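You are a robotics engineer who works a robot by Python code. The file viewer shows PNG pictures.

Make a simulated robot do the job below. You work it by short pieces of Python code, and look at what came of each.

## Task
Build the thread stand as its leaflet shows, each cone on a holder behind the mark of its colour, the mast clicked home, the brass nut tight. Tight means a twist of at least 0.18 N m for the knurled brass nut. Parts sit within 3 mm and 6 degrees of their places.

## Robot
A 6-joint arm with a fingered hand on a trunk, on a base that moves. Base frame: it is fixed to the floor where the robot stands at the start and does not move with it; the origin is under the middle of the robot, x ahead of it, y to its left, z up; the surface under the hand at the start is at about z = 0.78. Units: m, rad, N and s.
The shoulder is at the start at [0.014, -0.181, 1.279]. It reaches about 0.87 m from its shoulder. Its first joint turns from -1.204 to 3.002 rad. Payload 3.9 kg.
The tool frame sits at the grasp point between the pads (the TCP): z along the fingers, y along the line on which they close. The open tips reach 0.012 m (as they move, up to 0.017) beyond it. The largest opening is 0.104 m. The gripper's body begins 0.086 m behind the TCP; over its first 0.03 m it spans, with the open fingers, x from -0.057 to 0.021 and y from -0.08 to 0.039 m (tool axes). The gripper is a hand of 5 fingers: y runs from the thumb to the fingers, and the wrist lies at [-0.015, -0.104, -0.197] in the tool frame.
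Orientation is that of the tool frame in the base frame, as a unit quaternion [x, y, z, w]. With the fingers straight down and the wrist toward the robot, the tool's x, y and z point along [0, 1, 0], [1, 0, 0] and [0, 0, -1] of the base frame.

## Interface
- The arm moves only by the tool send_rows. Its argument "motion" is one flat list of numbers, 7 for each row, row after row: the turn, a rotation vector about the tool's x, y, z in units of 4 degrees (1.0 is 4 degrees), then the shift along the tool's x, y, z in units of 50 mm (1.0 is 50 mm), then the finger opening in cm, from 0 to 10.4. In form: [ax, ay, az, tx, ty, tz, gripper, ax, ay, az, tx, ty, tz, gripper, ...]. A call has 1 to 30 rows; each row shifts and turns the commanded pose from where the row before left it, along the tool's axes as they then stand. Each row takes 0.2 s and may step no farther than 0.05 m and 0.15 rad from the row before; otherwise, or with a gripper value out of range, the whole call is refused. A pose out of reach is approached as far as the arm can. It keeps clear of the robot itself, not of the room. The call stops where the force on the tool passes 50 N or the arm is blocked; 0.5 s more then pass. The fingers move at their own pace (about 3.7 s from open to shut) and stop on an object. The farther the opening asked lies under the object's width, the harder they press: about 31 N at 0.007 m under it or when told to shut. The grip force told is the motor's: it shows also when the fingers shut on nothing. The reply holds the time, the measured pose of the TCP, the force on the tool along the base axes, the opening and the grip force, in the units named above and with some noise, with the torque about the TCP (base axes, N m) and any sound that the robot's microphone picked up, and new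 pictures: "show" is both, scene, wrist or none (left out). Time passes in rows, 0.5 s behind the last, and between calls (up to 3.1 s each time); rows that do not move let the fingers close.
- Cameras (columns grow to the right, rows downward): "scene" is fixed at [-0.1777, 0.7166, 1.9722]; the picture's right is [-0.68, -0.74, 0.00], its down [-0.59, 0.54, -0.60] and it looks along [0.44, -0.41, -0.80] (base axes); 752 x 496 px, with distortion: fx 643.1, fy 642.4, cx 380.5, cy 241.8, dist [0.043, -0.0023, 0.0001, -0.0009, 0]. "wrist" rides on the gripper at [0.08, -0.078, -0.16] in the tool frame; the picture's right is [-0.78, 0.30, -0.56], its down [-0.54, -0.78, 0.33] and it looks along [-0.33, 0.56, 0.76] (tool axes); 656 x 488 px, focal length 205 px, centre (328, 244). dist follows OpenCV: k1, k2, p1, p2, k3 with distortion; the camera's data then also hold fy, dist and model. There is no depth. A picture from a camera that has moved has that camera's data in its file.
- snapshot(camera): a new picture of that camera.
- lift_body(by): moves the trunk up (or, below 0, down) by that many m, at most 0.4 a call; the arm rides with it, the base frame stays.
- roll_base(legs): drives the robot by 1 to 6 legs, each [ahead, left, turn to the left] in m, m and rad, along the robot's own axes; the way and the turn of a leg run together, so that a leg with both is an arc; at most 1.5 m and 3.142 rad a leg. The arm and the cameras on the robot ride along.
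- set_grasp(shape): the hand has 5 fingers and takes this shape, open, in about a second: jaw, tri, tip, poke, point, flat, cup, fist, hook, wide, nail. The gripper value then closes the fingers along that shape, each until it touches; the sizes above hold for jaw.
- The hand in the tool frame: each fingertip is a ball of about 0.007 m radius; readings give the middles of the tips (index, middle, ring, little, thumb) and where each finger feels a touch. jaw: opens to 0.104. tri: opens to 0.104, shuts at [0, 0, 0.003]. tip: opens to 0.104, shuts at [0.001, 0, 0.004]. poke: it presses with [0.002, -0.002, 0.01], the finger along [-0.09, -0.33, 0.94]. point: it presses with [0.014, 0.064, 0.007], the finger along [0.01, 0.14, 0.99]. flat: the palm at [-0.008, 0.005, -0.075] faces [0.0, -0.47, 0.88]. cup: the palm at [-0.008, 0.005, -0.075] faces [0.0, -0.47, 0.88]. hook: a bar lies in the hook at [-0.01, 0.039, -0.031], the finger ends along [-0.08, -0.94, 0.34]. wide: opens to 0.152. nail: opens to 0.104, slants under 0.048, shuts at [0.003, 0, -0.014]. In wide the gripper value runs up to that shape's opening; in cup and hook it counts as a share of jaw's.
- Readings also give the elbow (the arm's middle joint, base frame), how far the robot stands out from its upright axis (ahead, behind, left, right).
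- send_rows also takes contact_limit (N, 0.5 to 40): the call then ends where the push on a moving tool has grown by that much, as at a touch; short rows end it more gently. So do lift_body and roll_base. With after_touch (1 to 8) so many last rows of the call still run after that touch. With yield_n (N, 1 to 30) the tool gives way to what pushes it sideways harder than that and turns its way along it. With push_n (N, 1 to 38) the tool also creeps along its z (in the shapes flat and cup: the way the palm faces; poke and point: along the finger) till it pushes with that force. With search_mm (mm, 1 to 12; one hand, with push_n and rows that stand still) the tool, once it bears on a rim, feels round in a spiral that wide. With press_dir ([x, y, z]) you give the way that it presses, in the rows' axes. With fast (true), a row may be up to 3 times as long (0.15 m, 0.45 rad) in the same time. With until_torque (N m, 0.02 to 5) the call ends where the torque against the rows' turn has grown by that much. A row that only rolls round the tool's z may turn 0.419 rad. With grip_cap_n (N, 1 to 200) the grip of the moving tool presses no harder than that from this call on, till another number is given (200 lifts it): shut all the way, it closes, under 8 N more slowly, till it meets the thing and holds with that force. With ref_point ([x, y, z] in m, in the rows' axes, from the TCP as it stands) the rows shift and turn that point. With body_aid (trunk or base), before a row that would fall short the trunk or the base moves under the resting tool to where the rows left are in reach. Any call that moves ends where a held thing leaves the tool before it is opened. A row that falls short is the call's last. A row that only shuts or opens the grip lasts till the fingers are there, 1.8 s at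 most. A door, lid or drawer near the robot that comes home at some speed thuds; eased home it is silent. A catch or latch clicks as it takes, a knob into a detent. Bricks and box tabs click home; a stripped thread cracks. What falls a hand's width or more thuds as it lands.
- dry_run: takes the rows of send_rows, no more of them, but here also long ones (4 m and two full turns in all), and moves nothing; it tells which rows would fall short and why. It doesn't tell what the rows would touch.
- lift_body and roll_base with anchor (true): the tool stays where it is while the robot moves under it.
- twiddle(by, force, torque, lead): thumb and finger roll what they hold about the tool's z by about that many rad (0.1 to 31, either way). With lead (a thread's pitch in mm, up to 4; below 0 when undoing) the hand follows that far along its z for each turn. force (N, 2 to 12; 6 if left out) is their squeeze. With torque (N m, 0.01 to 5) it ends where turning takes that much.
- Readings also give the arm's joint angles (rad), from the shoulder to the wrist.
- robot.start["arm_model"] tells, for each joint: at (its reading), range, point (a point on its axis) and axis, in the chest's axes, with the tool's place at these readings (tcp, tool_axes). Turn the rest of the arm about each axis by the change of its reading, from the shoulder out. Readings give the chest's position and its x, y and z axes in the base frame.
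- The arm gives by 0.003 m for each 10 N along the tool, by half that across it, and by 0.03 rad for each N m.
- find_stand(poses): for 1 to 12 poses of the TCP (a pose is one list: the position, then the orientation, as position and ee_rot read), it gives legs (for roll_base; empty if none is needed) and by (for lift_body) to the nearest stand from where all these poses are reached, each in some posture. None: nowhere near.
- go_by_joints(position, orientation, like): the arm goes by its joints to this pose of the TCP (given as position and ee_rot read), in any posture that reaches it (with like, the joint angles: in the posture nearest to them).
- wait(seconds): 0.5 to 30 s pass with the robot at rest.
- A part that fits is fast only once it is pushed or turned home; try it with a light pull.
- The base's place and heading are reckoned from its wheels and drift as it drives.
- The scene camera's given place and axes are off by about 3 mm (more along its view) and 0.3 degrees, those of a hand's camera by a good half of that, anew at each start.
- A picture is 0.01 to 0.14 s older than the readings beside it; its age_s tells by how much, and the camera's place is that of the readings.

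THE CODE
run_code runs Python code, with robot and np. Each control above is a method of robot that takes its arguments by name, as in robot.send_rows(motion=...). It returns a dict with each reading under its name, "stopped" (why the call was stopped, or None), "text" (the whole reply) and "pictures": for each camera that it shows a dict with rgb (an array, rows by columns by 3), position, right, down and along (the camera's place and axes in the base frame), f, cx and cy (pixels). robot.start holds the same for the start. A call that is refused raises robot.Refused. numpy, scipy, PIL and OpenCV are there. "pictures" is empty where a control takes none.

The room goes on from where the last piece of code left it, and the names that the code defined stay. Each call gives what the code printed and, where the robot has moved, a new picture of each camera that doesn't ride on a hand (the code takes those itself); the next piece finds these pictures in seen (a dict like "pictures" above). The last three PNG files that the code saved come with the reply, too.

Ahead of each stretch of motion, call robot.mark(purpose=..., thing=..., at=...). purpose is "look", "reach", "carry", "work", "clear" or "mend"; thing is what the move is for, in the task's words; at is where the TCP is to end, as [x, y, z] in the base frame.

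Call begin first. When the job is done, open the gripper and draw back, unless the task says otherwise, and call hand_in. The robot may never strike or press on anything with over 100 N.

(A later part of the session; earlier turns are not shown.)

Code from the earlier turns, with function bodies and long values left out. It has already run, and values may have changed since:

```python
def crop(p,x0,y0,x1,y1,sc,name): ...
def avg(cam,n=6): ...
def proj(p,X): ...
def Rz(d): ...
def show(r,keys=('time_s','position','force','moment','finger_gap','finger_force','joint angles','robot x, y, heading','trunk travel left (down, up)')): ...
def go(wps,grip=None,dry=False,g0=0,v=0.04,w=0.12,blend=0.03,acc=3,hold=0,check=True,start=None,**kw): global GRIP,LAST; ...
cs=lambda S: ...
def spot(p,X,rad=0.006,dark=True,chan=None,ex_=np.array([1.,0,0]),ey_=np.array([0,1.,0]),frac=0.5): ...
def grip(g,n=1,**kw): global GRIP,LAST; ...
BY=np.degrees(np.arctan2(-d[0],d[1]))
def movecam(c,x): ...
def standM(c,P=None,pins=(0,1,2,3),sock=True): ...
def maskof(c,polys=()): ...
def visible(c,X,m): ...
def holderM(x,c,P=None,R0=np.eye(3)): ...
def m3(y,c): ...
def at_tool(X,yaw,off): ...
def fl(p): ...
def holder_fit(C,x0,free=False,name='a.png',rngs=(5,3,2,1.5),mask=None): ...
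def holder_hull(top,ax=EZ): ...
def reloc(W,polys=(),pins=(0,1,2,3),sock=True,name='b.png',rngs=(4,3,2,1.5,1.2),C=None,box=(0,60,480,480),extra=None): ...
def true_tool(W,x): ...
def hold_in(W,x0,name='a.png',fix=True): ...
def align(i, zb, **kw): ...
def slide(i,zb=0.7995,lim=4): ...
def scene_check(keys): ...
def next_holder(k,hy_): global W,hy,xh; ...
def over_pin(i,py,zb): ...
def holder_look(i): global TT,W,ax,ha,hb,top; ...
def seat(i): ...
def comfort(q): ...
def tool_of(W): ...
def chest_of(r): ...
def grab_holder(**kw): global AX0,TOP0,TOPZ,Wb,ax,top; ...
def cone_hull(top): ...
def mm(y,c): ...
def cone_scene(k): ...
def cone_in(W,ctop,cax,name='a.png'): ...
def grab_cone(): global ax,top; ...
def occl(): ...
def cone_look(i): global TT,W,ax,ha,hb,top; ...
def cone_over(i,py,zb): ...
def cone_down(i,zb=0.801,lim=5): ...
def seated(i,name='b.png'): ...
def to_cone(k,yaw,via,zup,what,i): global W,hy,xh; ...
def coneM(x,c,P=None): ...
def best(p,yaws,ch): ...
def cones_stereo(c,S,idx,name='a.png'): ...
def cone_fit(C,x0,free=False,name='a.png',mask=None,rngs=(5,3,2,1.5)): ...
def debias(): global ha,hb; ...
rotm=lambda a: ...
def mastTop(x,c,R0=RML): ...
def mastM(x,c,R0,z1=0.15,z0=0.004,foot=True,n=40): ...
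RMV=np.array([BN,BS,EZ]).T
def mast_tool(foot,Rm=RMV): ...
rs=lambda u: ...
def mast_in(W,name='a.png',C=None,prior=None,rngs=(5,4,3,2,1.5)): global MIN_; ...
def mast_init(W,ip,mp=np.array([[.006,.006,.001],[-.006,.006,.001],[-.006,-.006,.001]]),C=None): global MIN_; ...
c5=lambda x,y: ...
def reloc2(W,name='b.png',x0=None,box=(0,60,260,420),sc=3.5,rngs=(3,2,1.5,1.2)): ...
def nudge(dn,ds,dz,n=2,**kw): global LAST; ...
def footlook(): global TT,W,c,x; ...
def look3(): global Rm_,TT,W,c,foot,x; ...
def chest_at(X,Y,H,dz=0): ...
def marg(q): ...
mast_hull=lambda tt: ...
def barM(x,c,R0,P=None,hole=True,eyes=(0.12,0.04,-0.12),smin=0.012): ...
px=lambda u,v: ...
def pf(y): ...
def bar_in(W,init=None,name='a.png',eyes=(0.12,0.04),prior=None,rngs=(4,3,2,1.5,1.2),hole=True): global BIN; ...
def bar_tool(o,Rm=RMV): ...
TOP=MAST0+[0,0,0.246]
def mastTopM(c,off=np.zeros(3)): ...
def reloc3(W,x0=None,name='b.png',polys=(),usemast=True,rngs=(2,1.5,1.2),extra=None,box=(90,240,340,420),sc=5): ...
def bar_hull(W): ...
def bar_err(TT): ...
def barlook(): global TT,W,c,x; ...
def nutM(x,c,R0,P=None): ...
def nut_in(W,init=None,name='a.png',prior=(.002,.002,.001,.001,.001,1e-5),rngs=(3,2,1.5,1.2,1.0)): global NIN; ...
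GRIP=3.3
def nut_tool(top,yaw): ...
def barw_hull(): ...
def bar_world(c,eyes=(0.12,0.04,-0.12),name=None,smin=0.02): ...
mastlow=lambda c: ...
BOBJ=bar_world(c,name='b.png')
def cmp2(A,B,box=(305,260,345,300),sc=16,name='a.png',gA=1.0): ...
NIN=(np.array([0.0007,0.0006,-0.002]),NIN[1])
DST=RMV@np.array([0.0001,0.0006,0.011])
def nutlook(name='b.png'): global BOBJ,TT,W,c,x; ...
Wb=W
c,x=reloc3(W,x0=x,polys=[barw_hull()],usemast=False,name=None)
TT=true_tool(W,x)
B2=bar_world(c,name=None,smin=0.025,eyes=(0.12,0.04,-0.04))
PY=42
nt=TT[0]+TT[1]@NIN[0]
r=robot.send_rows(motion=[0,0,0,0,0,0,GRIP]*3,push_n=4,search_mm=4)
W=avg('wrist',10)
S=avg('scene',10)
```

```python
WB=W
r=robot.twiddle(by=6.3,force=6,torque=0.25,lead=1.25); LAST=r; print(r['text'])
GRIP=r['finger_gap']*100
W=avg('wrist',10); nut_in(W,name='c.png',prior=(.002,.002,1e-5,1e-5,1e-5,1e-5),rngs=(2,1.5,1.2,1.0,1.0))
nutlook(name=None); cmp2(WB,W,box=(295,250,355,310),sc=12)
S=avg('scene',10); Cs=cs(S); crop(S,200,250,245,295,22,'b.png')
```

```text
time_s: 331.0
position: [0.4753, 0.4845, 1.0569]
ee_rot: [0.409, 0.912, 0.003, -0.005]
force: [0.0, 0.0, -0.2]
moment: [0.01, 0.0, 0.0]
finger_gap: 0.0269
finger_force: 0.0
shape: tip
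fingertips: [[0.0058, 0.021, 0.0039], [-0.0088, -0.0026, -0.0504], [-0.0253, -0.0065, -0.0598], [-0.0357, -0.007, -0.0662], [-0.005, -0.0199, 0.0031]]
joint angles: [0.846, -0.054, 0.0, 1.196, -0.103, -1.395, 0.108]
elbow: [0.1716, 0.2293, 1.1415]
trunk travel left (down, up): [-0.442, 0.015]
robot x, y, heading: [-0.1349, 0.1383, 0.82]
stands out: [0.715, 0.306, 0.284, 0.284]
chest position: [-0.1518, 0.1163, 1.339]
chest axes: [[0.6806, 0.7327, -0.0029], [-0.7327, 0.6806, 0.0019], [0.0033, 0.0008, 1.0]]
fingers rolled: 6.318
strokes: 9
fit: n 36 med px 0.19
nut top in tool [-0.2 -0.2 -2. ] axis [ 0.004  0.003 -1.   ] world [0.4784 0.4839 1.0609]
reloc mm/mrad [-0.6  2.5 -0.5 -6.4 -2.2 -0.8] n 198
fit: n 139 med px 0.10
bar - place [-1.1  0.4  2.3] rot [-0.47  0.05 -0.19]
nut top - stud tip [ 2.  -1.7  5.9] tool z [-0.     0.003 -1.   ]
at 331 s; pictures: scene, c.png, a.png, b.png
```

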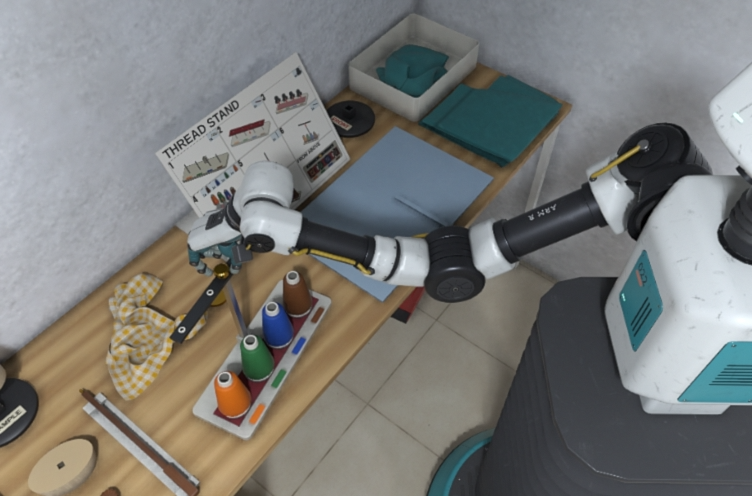

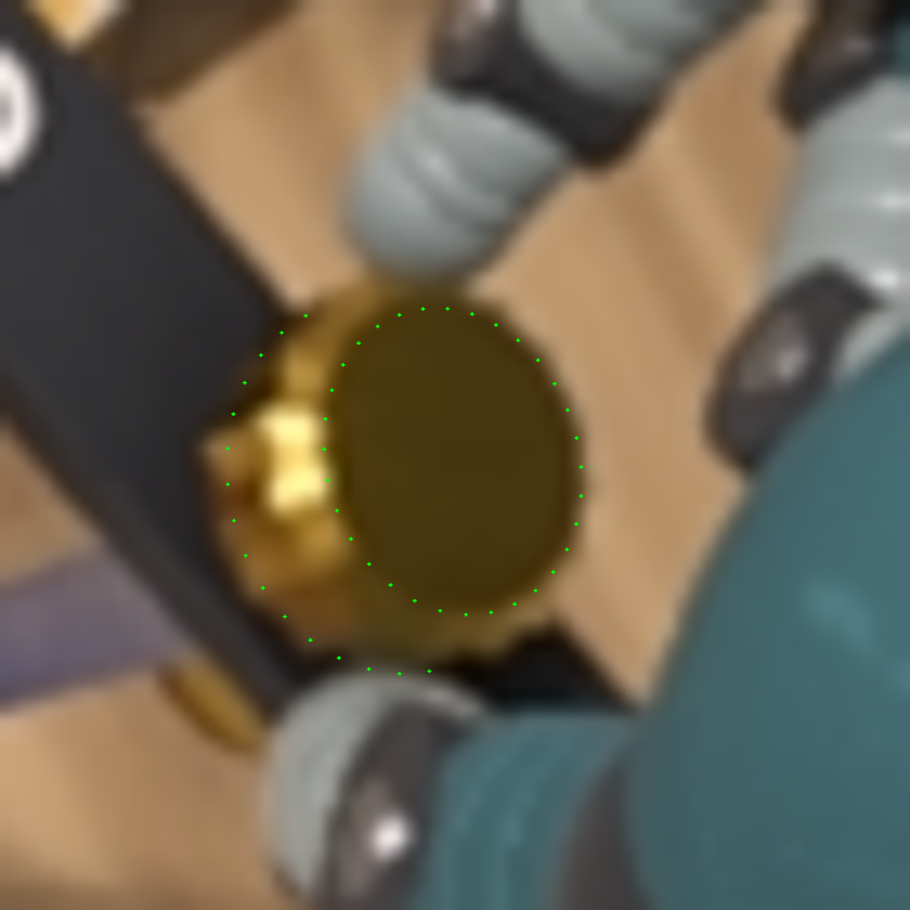

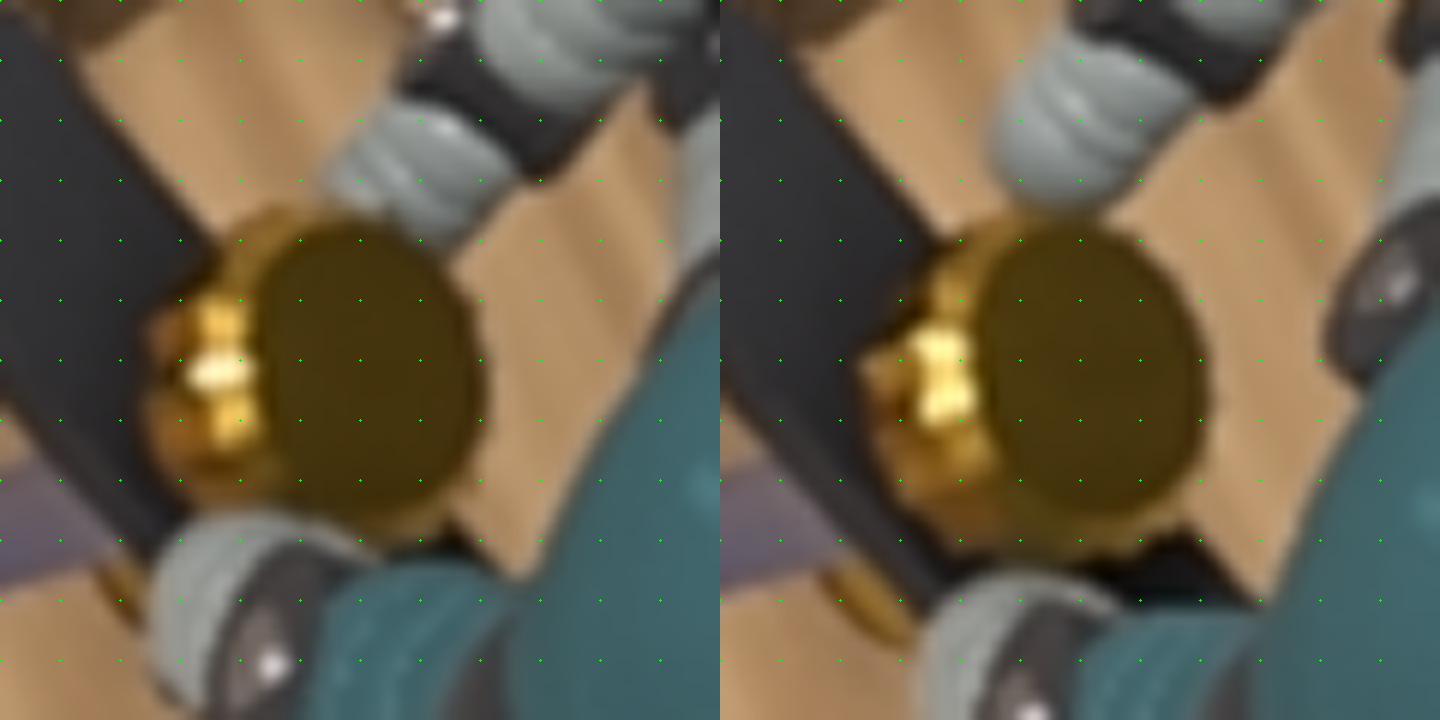

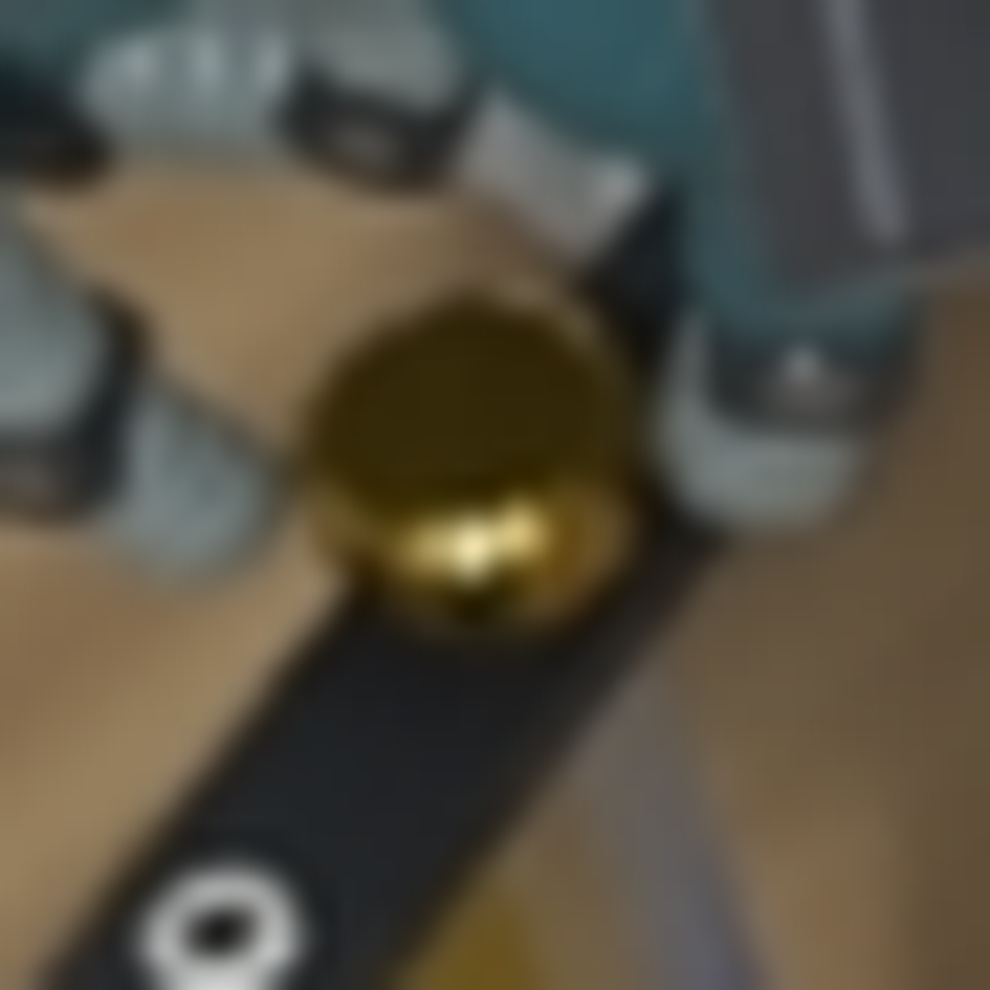

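```python
def nut_height():
    C=c; nt=TT[0]+TT[1]@NIN[0]; d=nt-C['position']; a=BOBJ[0]+DST; s=((a-C['position'])[:2]@d[:2])/(d[:2]@d[:2]); p=C['position']+s*d
    print('nut top over bar top if on the axis: %.1f mm, side miss %.1f'%((p[2]-BOBJ[0][2])*1000,np.linalg.norm((p-a)[:2])*1000),' tcp over bar %.1f'%((TT[0][2]-BOBJ[0][2])*1000))
nut_height()
WB=W
r=robot.twiddle(by=12.6,force=6,torque=0.25,lead=1.25); LAST=r; print(r['text'])
GRIP=r['finger_gap']*100
W=avg('wrist',10); nut_in(W,name='c.png',prior=(.002,.002,1e-5,1e-5,1e-5,1e-5),rngs=(2,1.5,1.2,1.0,1.0))
nutlook(name=None); nut_height(); cmp2(WB,W,box=(295,250,355,310),sc=12)
S=avg('scene',10); Cs=cs(S); crop(S,200,250,245,295,22,'b.png')
```

```text
nut top over bar top if on the axis: 20.4 mm, side miss 0.6  tcp over bar 14.9
time_s: 371.2
position: [0.476, 0.484, 1.0545]
ee_rot: [0.409, 0.912, 0.003, -0.005]
force: [-0.1, 0.2, -0.7]
mean force: [-1.29, -1.46, 0.43]
moment: [-0.05, 0.01, 0.01]
finger_gap: 0.0275
finger_force: 0.1
shape: tip
fingertips: [[0.0058, 0.021, 0.0039], [-0.0079, -0.0029, -0.0512], [-0.0253, -0.0065, -0.0598], [-0.0368, -0.0068, -0.0642], [-0.0057, -0.0206, 0.0034]]
joint angles: [0.843, -0.054, 0.0, 1.192, -0.103, -1.388, 0.108]
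elbow: [0.174, 0.2288, 1.1416]
trunk travel left (down, up): [-0.442, 0.015]
robot x, y, heading: [-0.1349, 0.1383, 0.82]
stands out: [0.717, 0.306, 0.284, 0.284]
chest position: [-0.1518, 0.1163, 1.339]
chest axes: [[0.6806, 0.7327, -0.0029], [-0.7327, 0.6806, 0.0019], [0.0033, 0.0008, 1.0]]
fingers rolled: 12.584
strokes: 19
fit: n 44 med px 0.32
nut top in tool [ 0.2 -0.2 -2. ] axis [ 0.004  0.003 -1.   ] world [0.4772 0.4849 1.0578]
reloc mm/mrad [ 0.9  2.   0.  -6.9 -1.9 -2.3] n 192
fit: n 56 med px 0.29
bar - place [  2.4  -0.8 -11.9] rot [-1.18  0.11 -3.58]
nut top - stud tip [-1.1 -0.3 17.6] tool z [-0.001  0.004 -1.   ]
nut top over bar top if on the axis: 27.3 mm, side miss 0.7  tcp over bar 26.5
at 371 s; pictures: scene, c.png, a.png, b.png
```

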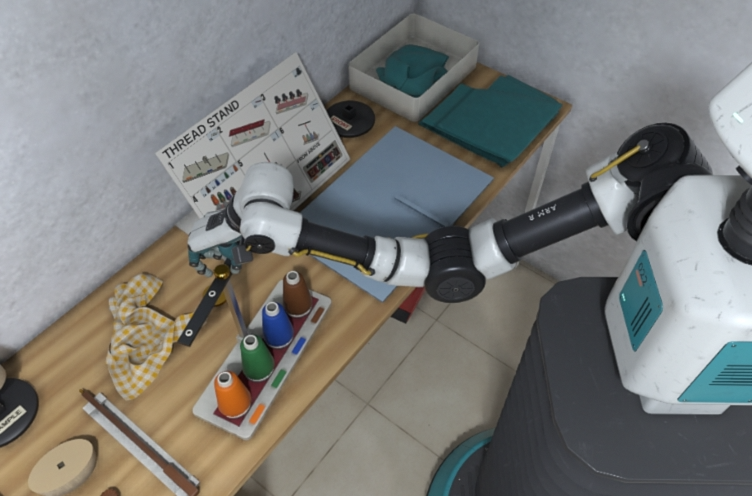

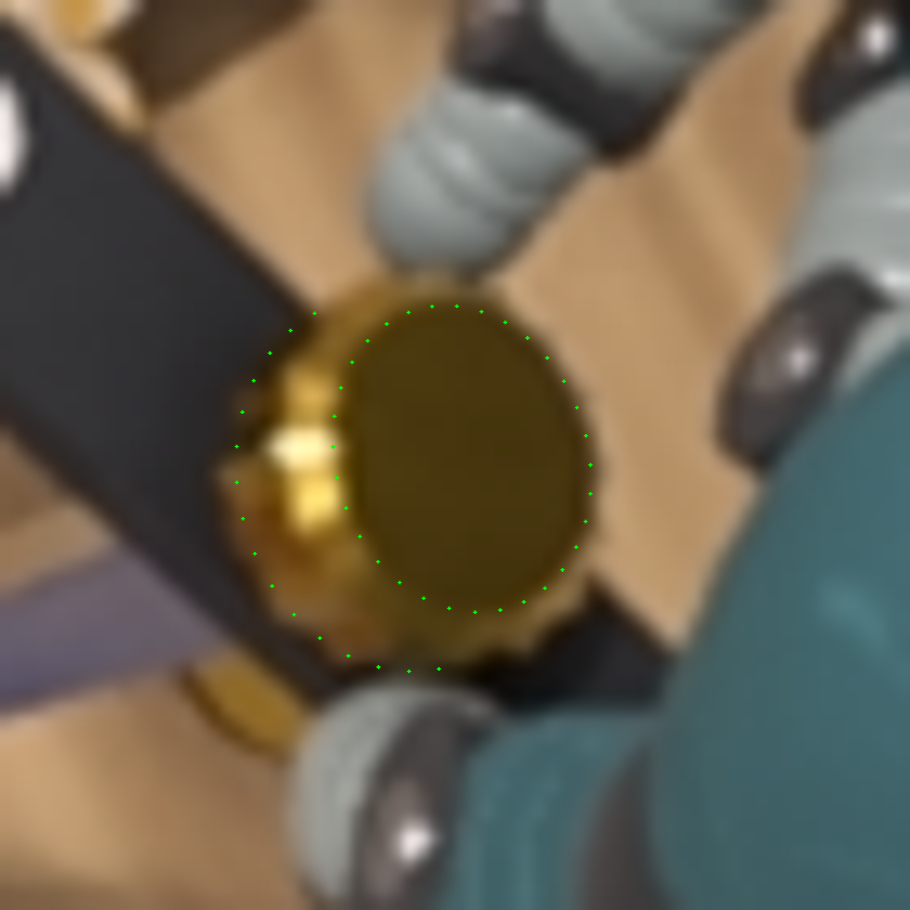

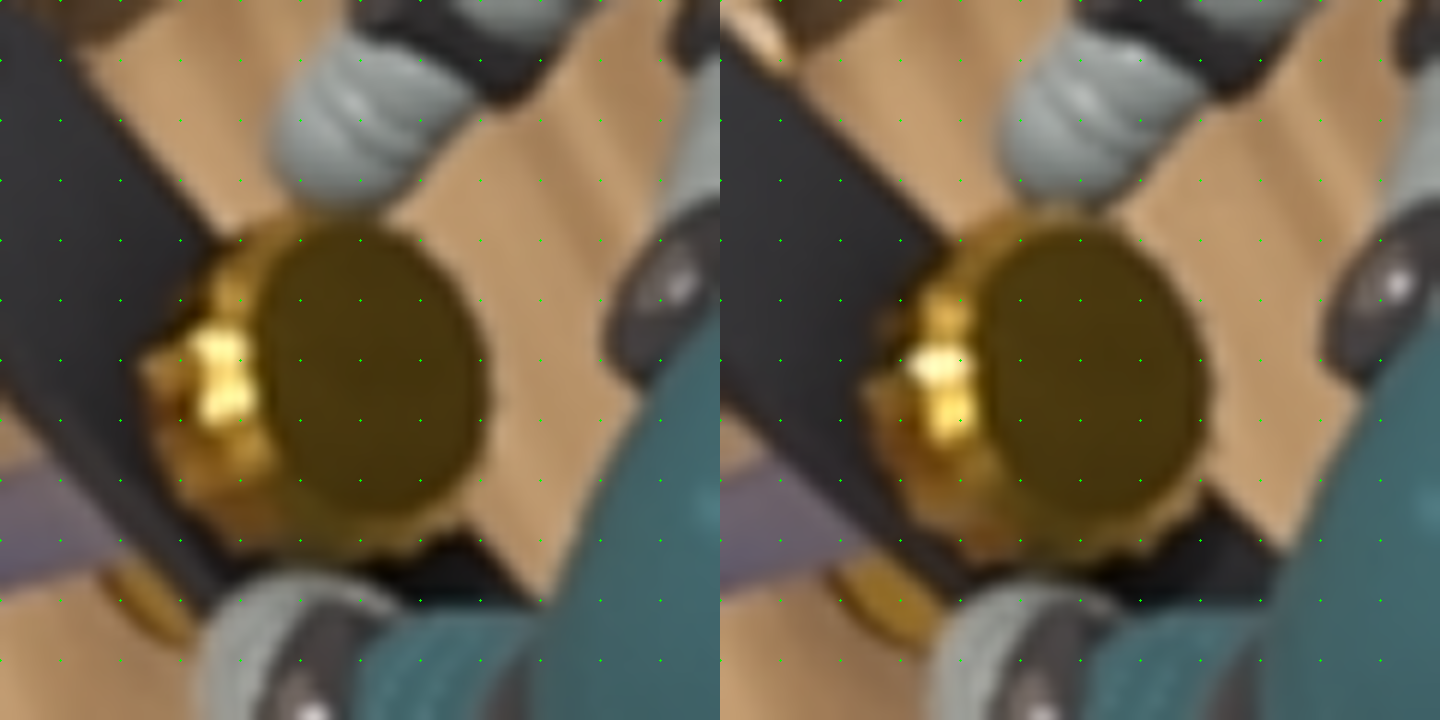

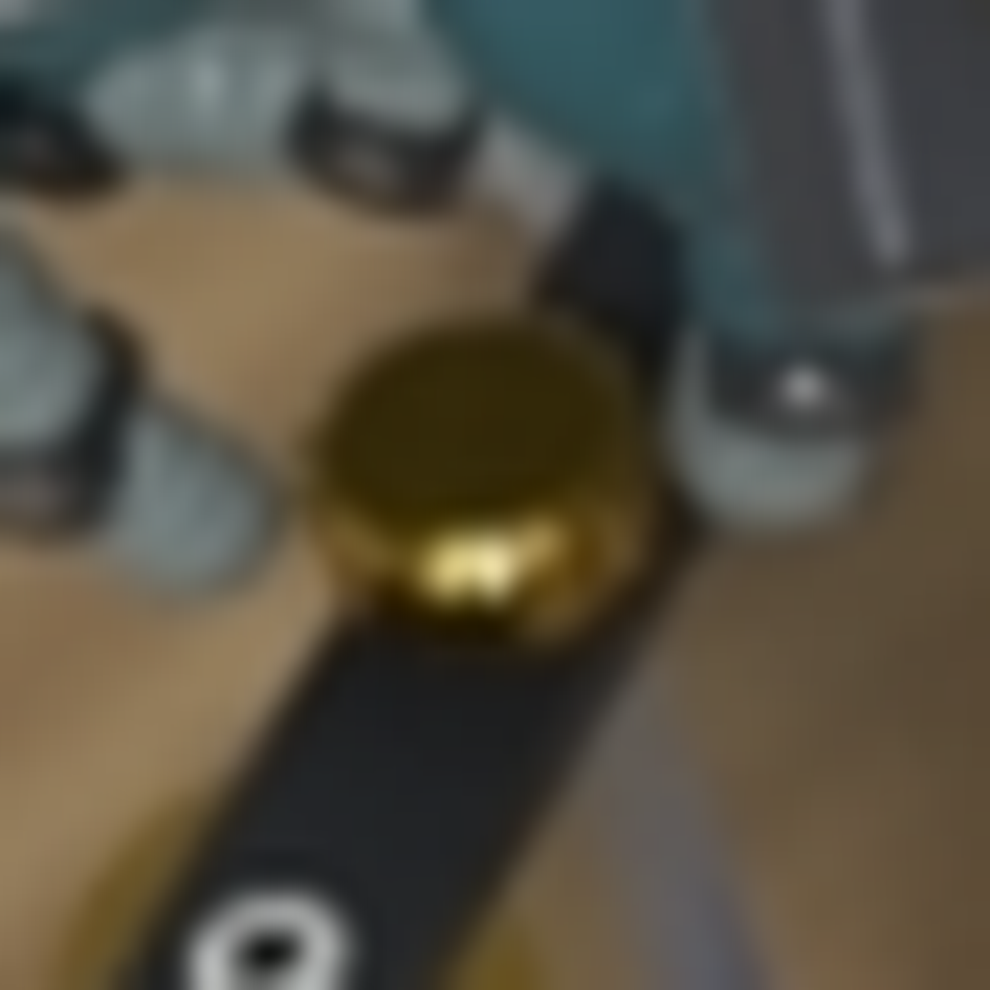

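```python
B0=TOP+RMV@np.array([-0.001,0.0003,0.0022])
def bar_yaw_scene(S):
    Cs=cs(S); best=None
    for a in (-8,-4,0,4,8):
        X=B0+Rz(BY+a)@np.array([0,0.12,0.001]); u=proj(Cs,X).astype(int); v=S['rgb'][u[1]-2:u[1]+3,u[0]-2:u[0]+3].astype(float).min(2).max()
        if best is None or v>best[0]: best=(v,X)
    X=spot(Cs,best[1],rad=0.01,dark=False)[0]; d=RMV.T@(X-B0); return np.degrees(np.arctan2(-d[0],d[1]))
a=bar_yaw_scene(S); print('scene yaw',a)
BOBJ=(B0.copy(),Rz(BY+a)); nutlook(name='b.png'); nut_height()
for p in (LAST['fingertips'][0],LAST['fingertips'][4]): print('tip in bar frame',(BOBJ[1].T@(TT[0]+TT[1]@np.array(p)-BOBJ[0])*1000).round(1))
```

```text
scene yaw 6.657441736728783
reloc mm/mrad [ 0.9  2.1  0.  -7.1 -1.9 -2.4] n 192
fit: n 142 med px 0.10
bar - place [-0.4  0.8  2.2] rot [-0.43  0.09  6.47]
nut top - stud tip [ 1.7 -1.8  3.4] tool z [-0.001  0.004 -1.   ]
nut top over bar top if on the axis: 17.7 mm, side miss 0.9  tcp over bar 12.4
tip in bar frame [21.   8.8  8.6]
tip in bar frame [-16.9 -11.9   8.9]
at 371 s; pictures: b.png, a.png
```

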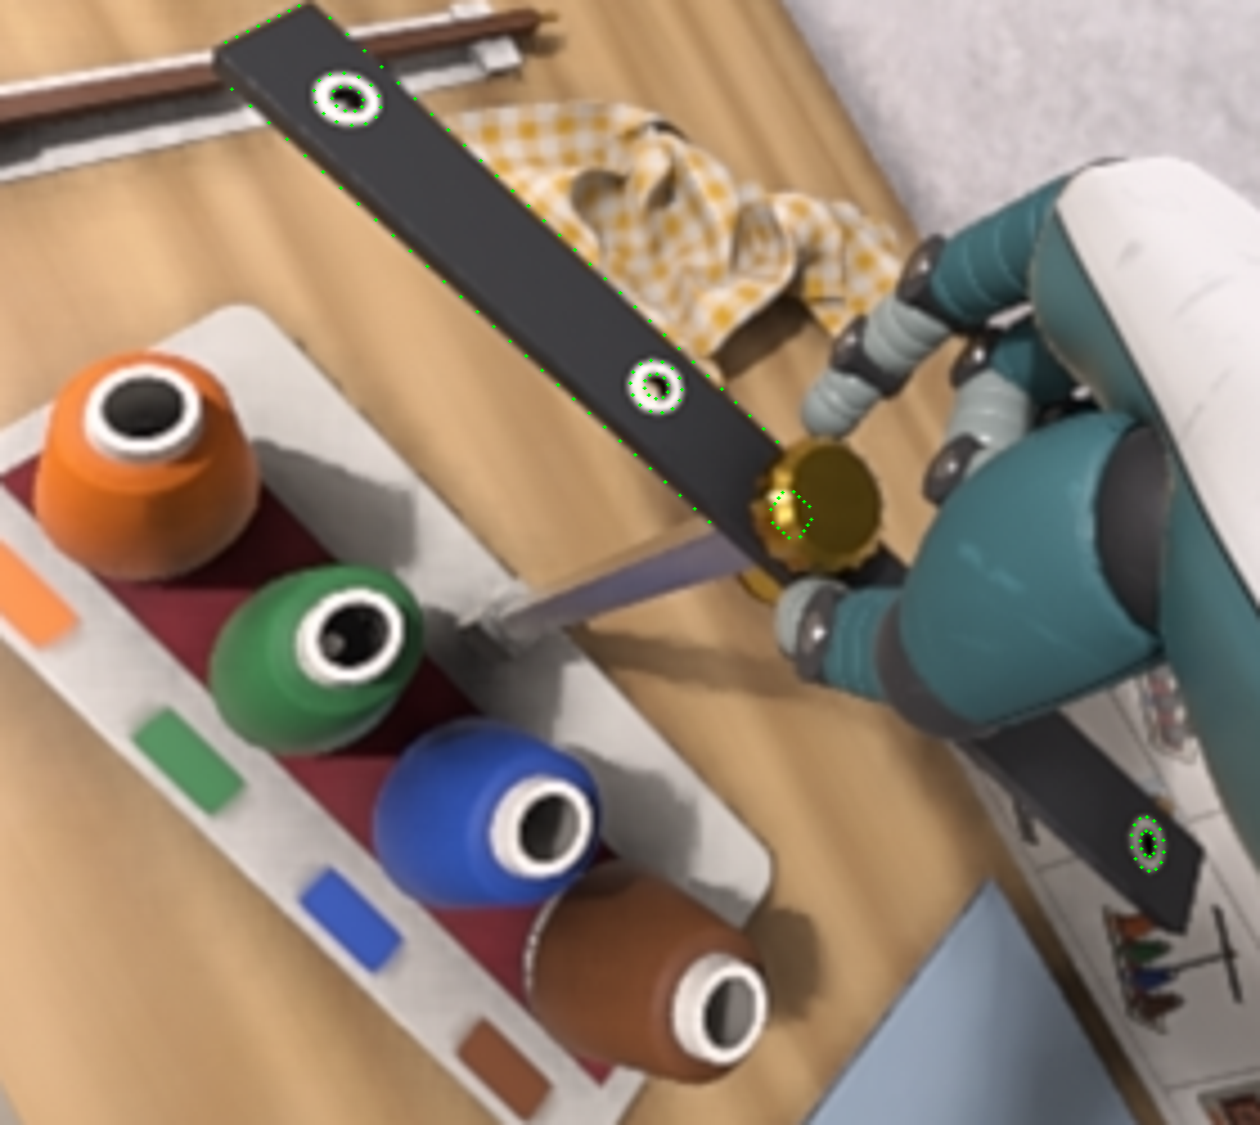

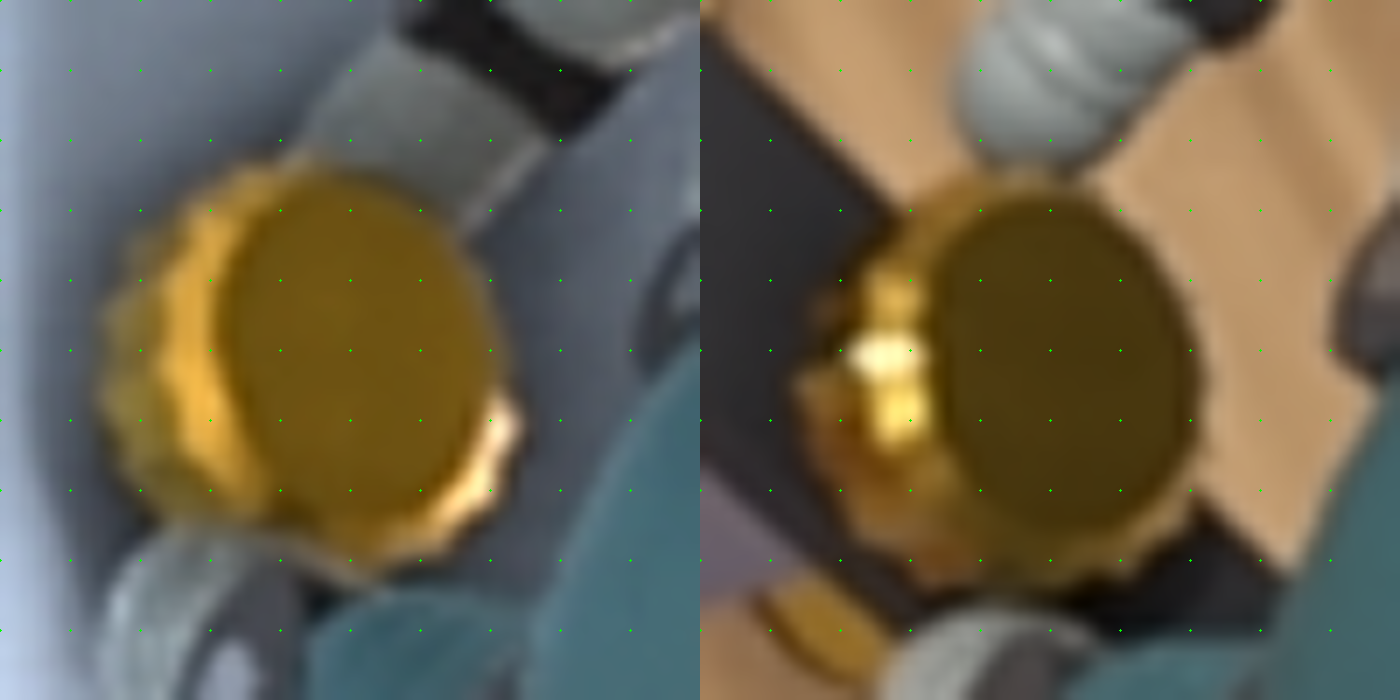

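```python
TN=(TT[0].copy(),TT[1].copy())
pb=BOBJ[0]+RMV@np.array([0.0,0.080,0.001])
robot.mark(purpose='mend',thing='guide bar',at=[float(v) for v in pb])
r=grip(5.0,1,grip_cap_n=4)
r=go([(pb+RMV@np.array([0,-0.012,0.015]),24),(pb,BY)],start=TT,v=0.014,w=0.08,acc=2,blend=0.01)
W=avg('wrist',6); c,x=reloc3(W,x0=x,polys=[barw_hull()],usemast=False,name=None); TT=true_tool(W,x); print('tcp - target',(RMV.T@(TT[0]-pb)*1000).round(1)); crop(W,140,170,420,420,4,'a.png'); print(r['fingertips'])
```

```text
stopped: None {'time_s': 371.9, 'position': [0.476, 0.4841, 1.0546], 'force': [0.6, 0.7, 0.3], 'moment': [0.0, -0.01, -0.05], 'finger_gap': 0.0485, 'finger_force': 0.0, 'joint angles': [0.843, -0.054, 0.0, 1.192, -0.103, -1.388, 0.108], 'robot x, y, heading': [-0.1349, 0.1383, 0.82], 'trunk travel left (down, up)': [-0.442, 0.015]}
  extra: {'mean force': [0.23, 0.06, 0.11], "joints allow a turn about the tool's z of": [1.222, -1.047]}
  tips [[0.0001, 0.0321, 0.0036], [-0.0097, -0.0039, -0.0471], [-0.0249, -0.0076, -0.0552], [-0.0361, -0.0081, -0.0622], [0.0002, -0.0334, 0.0026]]
rows 9 err 0.0001 min [ 0.84 -0.23  0.    0.77 -0.5  -1.39  0.11] max [ 0.99 -0.05  0.    1.19 -0.1  -1.24  0.63] dq 0.09 end [ 0.99 -0.23  0.    0.77 -0.5  -1.24  0.63]
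stopped: None {'time_s': 374.1, 'position': [0.4416, 0.5582, 1.0447], 'force': [-0.8, -0.5, -0.1], 'moment': [-0.04, 0.0, 0.01], 'finger_gap': 0.0486, 'finger_force': 0.1, 'joint angles': [0.979, -0.237, 0.0, 0.801, -0.501, -1.25, 0.625], 'robot x, y, heading': [-0.1349, 0.1383, 0.82], 'trunk travel left (down, up)': [-0.442, 0.015]}
  extra: {"joints allow a turn about the tool's z of": [0.524, -1.222]}
  off target mm [-0.4 -1.   1.1] deg [ 0.31 -0.23  0.09]
reloc mm/mrad [-0.2 -2.  -3.8  3.9  0.6 -2.8] n 143
tcp - target [-1.8 -2.2 -3. ]
[[0.0001, 0.0321, 0.0036], [-0.0097, -0.0039, -0.0471], [-0.0249, -0.0076, -0.0552], [-0.0361, -0.0081, -0.0622], [0.0002, -0.0334, 0.0026]]
at 374 s; pictures: scene, a.png
```

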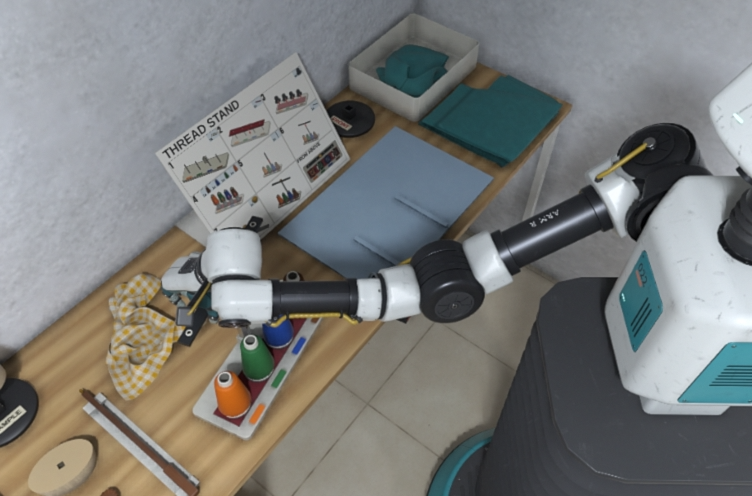

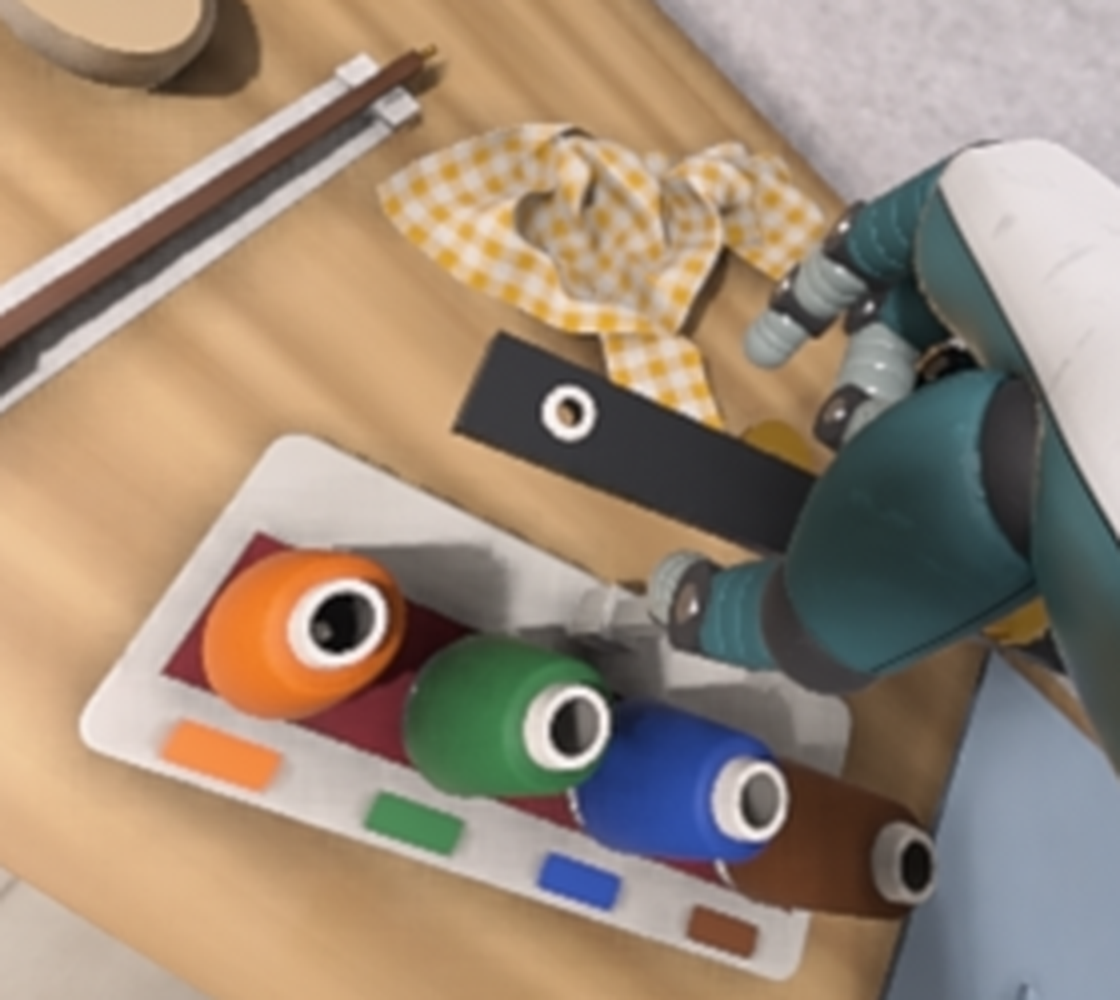

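```python
r=robot.send_rows(motion=[0,0,0,0,0.001/0.05,0,2.0]+[0,0,0,0,0,0,2.0]*3,grip_cap_n=8); LAST=r; GRIP=2.0; show(r); print(r['fingertips'])
W=avg('wrist',8); c,x=reloc3(W,x0=x,polys=[barw_hull()],usemast=False,name=None); TT=true_tool(W,x); crop(W,140,170,420,420,4,'a.png')
def bar_yaw_wrist(c):
    X=spot(c,B0+RMV@np.array([0,0.12,0.001]),rad=0.012,dark=False)[0]; d=RMV.T@(X-B0); return np.degrees(np.arctan2(-d[0],d[1])),d[1]
print(bar_yaw_wrist(c))
S=avg('scene',8); Cs=cs(S); X=spot(Cs,B0+RMV@np.array([0,-0.12,0.001]),rad=0.01,dark=False)[0]; d=RMV.T@(X-B0); print('scene',np.degrees(np.arctan2(d[0],-d[1])),d[1])
```

```text
stopped: None {'time_s': 375.4, 'position': [0.4423, 0.5588, 1.0451], 'force': [0.0, 0.6, 0.2], 'moment': [-0.05, -0.01, 0.0], 'finger_gap': 0.0228, 'finger_force': 7.6, 'joint angles': [0.986, -0.236, 0.0, 0.791, -0.499, -1.246, 0.628], 'robot x, y, heading': [-0.1349, 0.1383, 0.82], 'trunk travel left (down, up)': [-0.442, 0.015]}
  extra: {'mean force': [-0.03, -0.3, 0.08], 'touch': [[-0.0002, 0.0111, 0.0028], None, None, None, [0.0, -0.0107, 0.0019]], "joints allow a turn about the tool's z of": [0.524, -1.222]}
[[0.0001, 0.0162, 0.0035], [-0.0095, -0.0036, -0.05], [-0.0241, -0.0067, -0.0576], [-0.0358, -0.0075, -0.0641], [-0.0013, -0.016, 0.0023]]
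reloc mm/mrad [ 1.3 -1.6 -4.7  1.6 -1.7 -2.2] n 140
(np.float64(-2.4344391672840975), np.float64(0.11908833710828746))
scene -0.5335414354674145 -0.11898636824330364
at 375 s; pictures: scene, a.png
```

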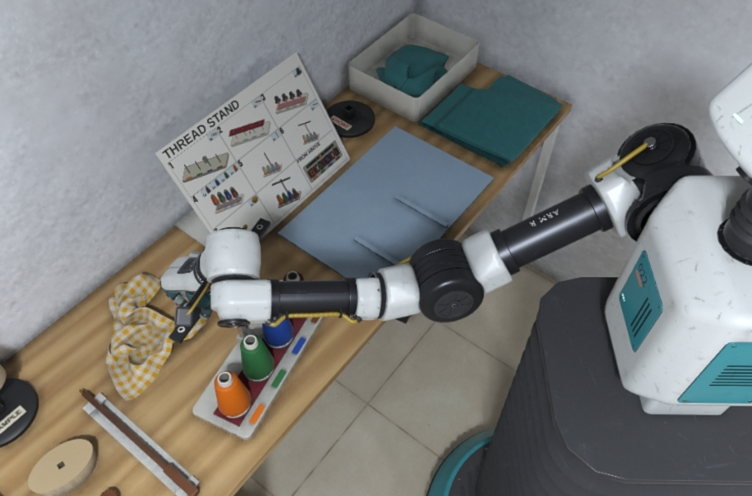

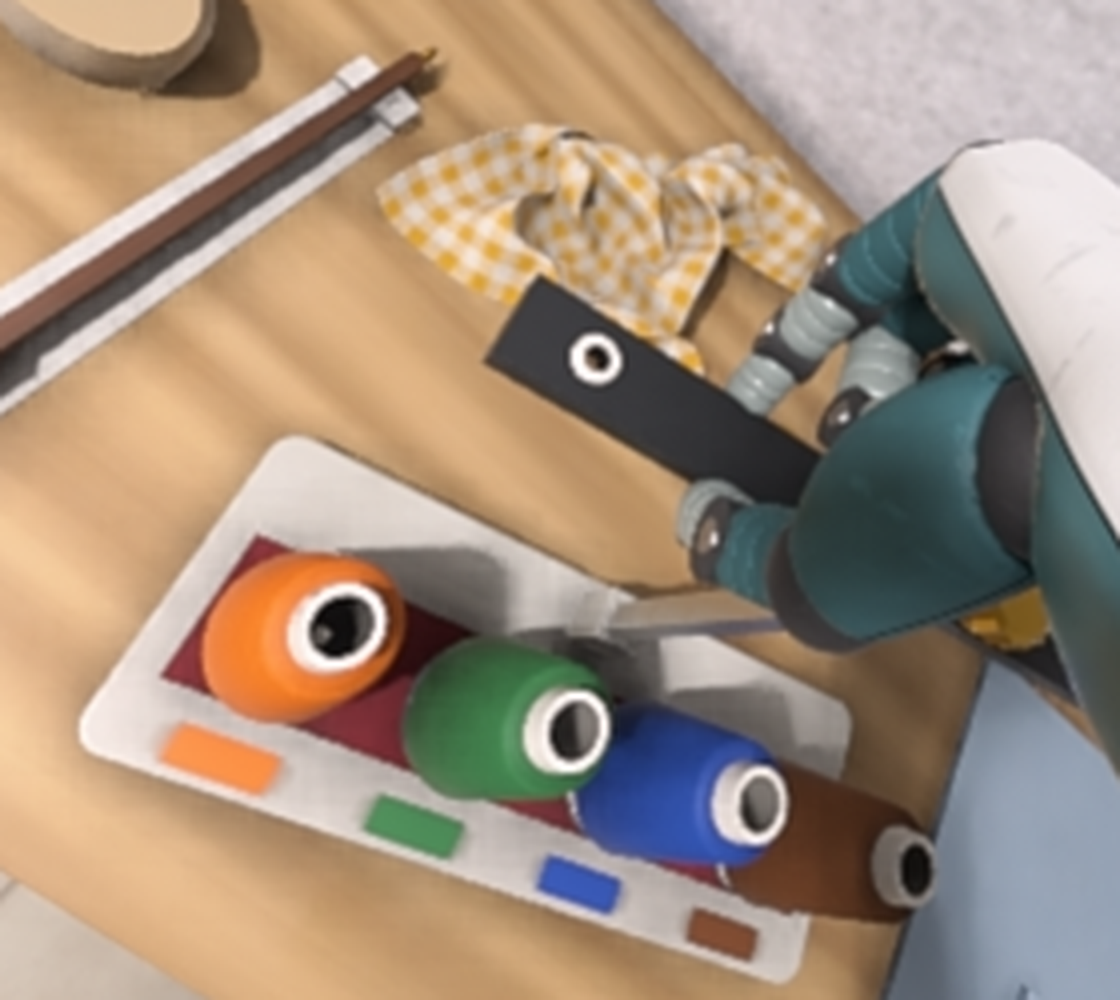

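```python
x=np.array([0.5,2.1,0,-7.0,-1.9,-2.0])/1000; TT=true_tool(W,x)
PY=24; pn=TN[0]+RMV@np.array([-0.0012,0.0,0.0024])
robot.mark(purpose='work',thing='brass nut',at=[float(v) for v in pn])
r=grip(4.4,1)
r=go([(TT[0]+RMV@np.array([0,-0.012,0.014]),PY),(pn,PY)],start=TT,v=0.014,w=0.08,acc=2,blend=0.01,hold=1)
BOBJ=(B0.copy(),Rz(BY-0.5))
W=avg('wrist',10); nutlook(name='b.png')
NIN=(TT[1].T@(BOBJ[0]+RMV@np.array([0.0017,-0.0012,0.0144])-TT[0]),NIN[1]); nut_in(W,name='c.png',prior=(.002,.002,1e-5,1e-5,1e-5,1e-5),rngs=(2,1.5,1.2,1.0,1.0)); nut_height()
print('tcp - target',(RMV.T@(TT[0]-pn)*1000).round(1))
```

```text
stopped: None {'time_s': 376.6, 'position': [0.4423, 0.5589, 1.0452], 'force': [-1.3, -0.9, 0.4], 'moment': [-0.03, -0.05, 0.0], 'finger_gap': 0.0446, 'finger_force': 0.0, 'joint angles': [0.986, -0.236, 0.0, 0.789, -0.499, -1.246, 0.628], 'robot x, y, heading': [-0.1349, 0.1383, 0.82], 'trunk travel left (down, up)': [-0.442, 0.015]}
  extra: {'mean force': [0.06, -0.06, 0.17], "joints allow a turn about the tool's z of": [0.524, -1.222]}
  tips [[-0.0002, 0.0292, 0.0041], [-0.0093, -0.004, -0.046], [-0.0245, -0.007, -0.0564], [-0.0352, -0.0077, -0.062], [-0.0004, -0.0297, 0.0035]]
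rows 9 err 0.0000 min [ 0.86 -0.24  0.    0.79 -0.5  -1.39  0.42] max [ 0.99 -0.11  0.    1.12 -0.35 -1.25  0.63] dq 0.06 end [ 0.86 -0.11  0.    1.12 -0.35 -1.39  0.42]
stopped: None {'time_s': 378.7, 'position': [0.474, 0.4834, 1.0555], 'force': [0.0, 0.8, 0.1], 'moment': [-0.01, 0.01, -0.01], 'finger_gap': 0.0446, 'finger_force': 0.1, 'joint angles': [0.853, -0.119, 0.0, 1.129, -0.356, -1.391, 0.429], 'robot x, y, heading': [-0.1349, 0.1383, 0.82], 'trunk travel left (down, up)': [-0.442, 0.015]}
  extra: {"joints allow a turn about the tool's z of": [0.873, -1.396]}
  off target mm [ 0.2 -1.6 -2.2] deg [ 0.44  0.12 -0.17]
reloc mm/mrad [ 0.2  3.4 -0.1 -6.9 -0.2 -0. ] n 186
fit: n 142 med px 0.10
bar - place [0.1 0.7 2. ] rot [-0.28 -0.04 -0.19]
nut top - stud tip [ 0.7 -1.3  4. ] tool z [-0.001  0.002 -1.   ]
fit: n 46 med px 0.21
nut top in tool [-0.6  0.3 -1.4] axis [ 0.004  0.003 -1.   ] world [0.4783 0.4831 1.0577]
nut top over bar top if on the axis: 17.7 mm, side miss 0.6  tcp over bar 13.0
tcp - target [ 0.7  0.4 -2. ]
at 379 s; pictures: scene, b.png, a.png, c.png
```

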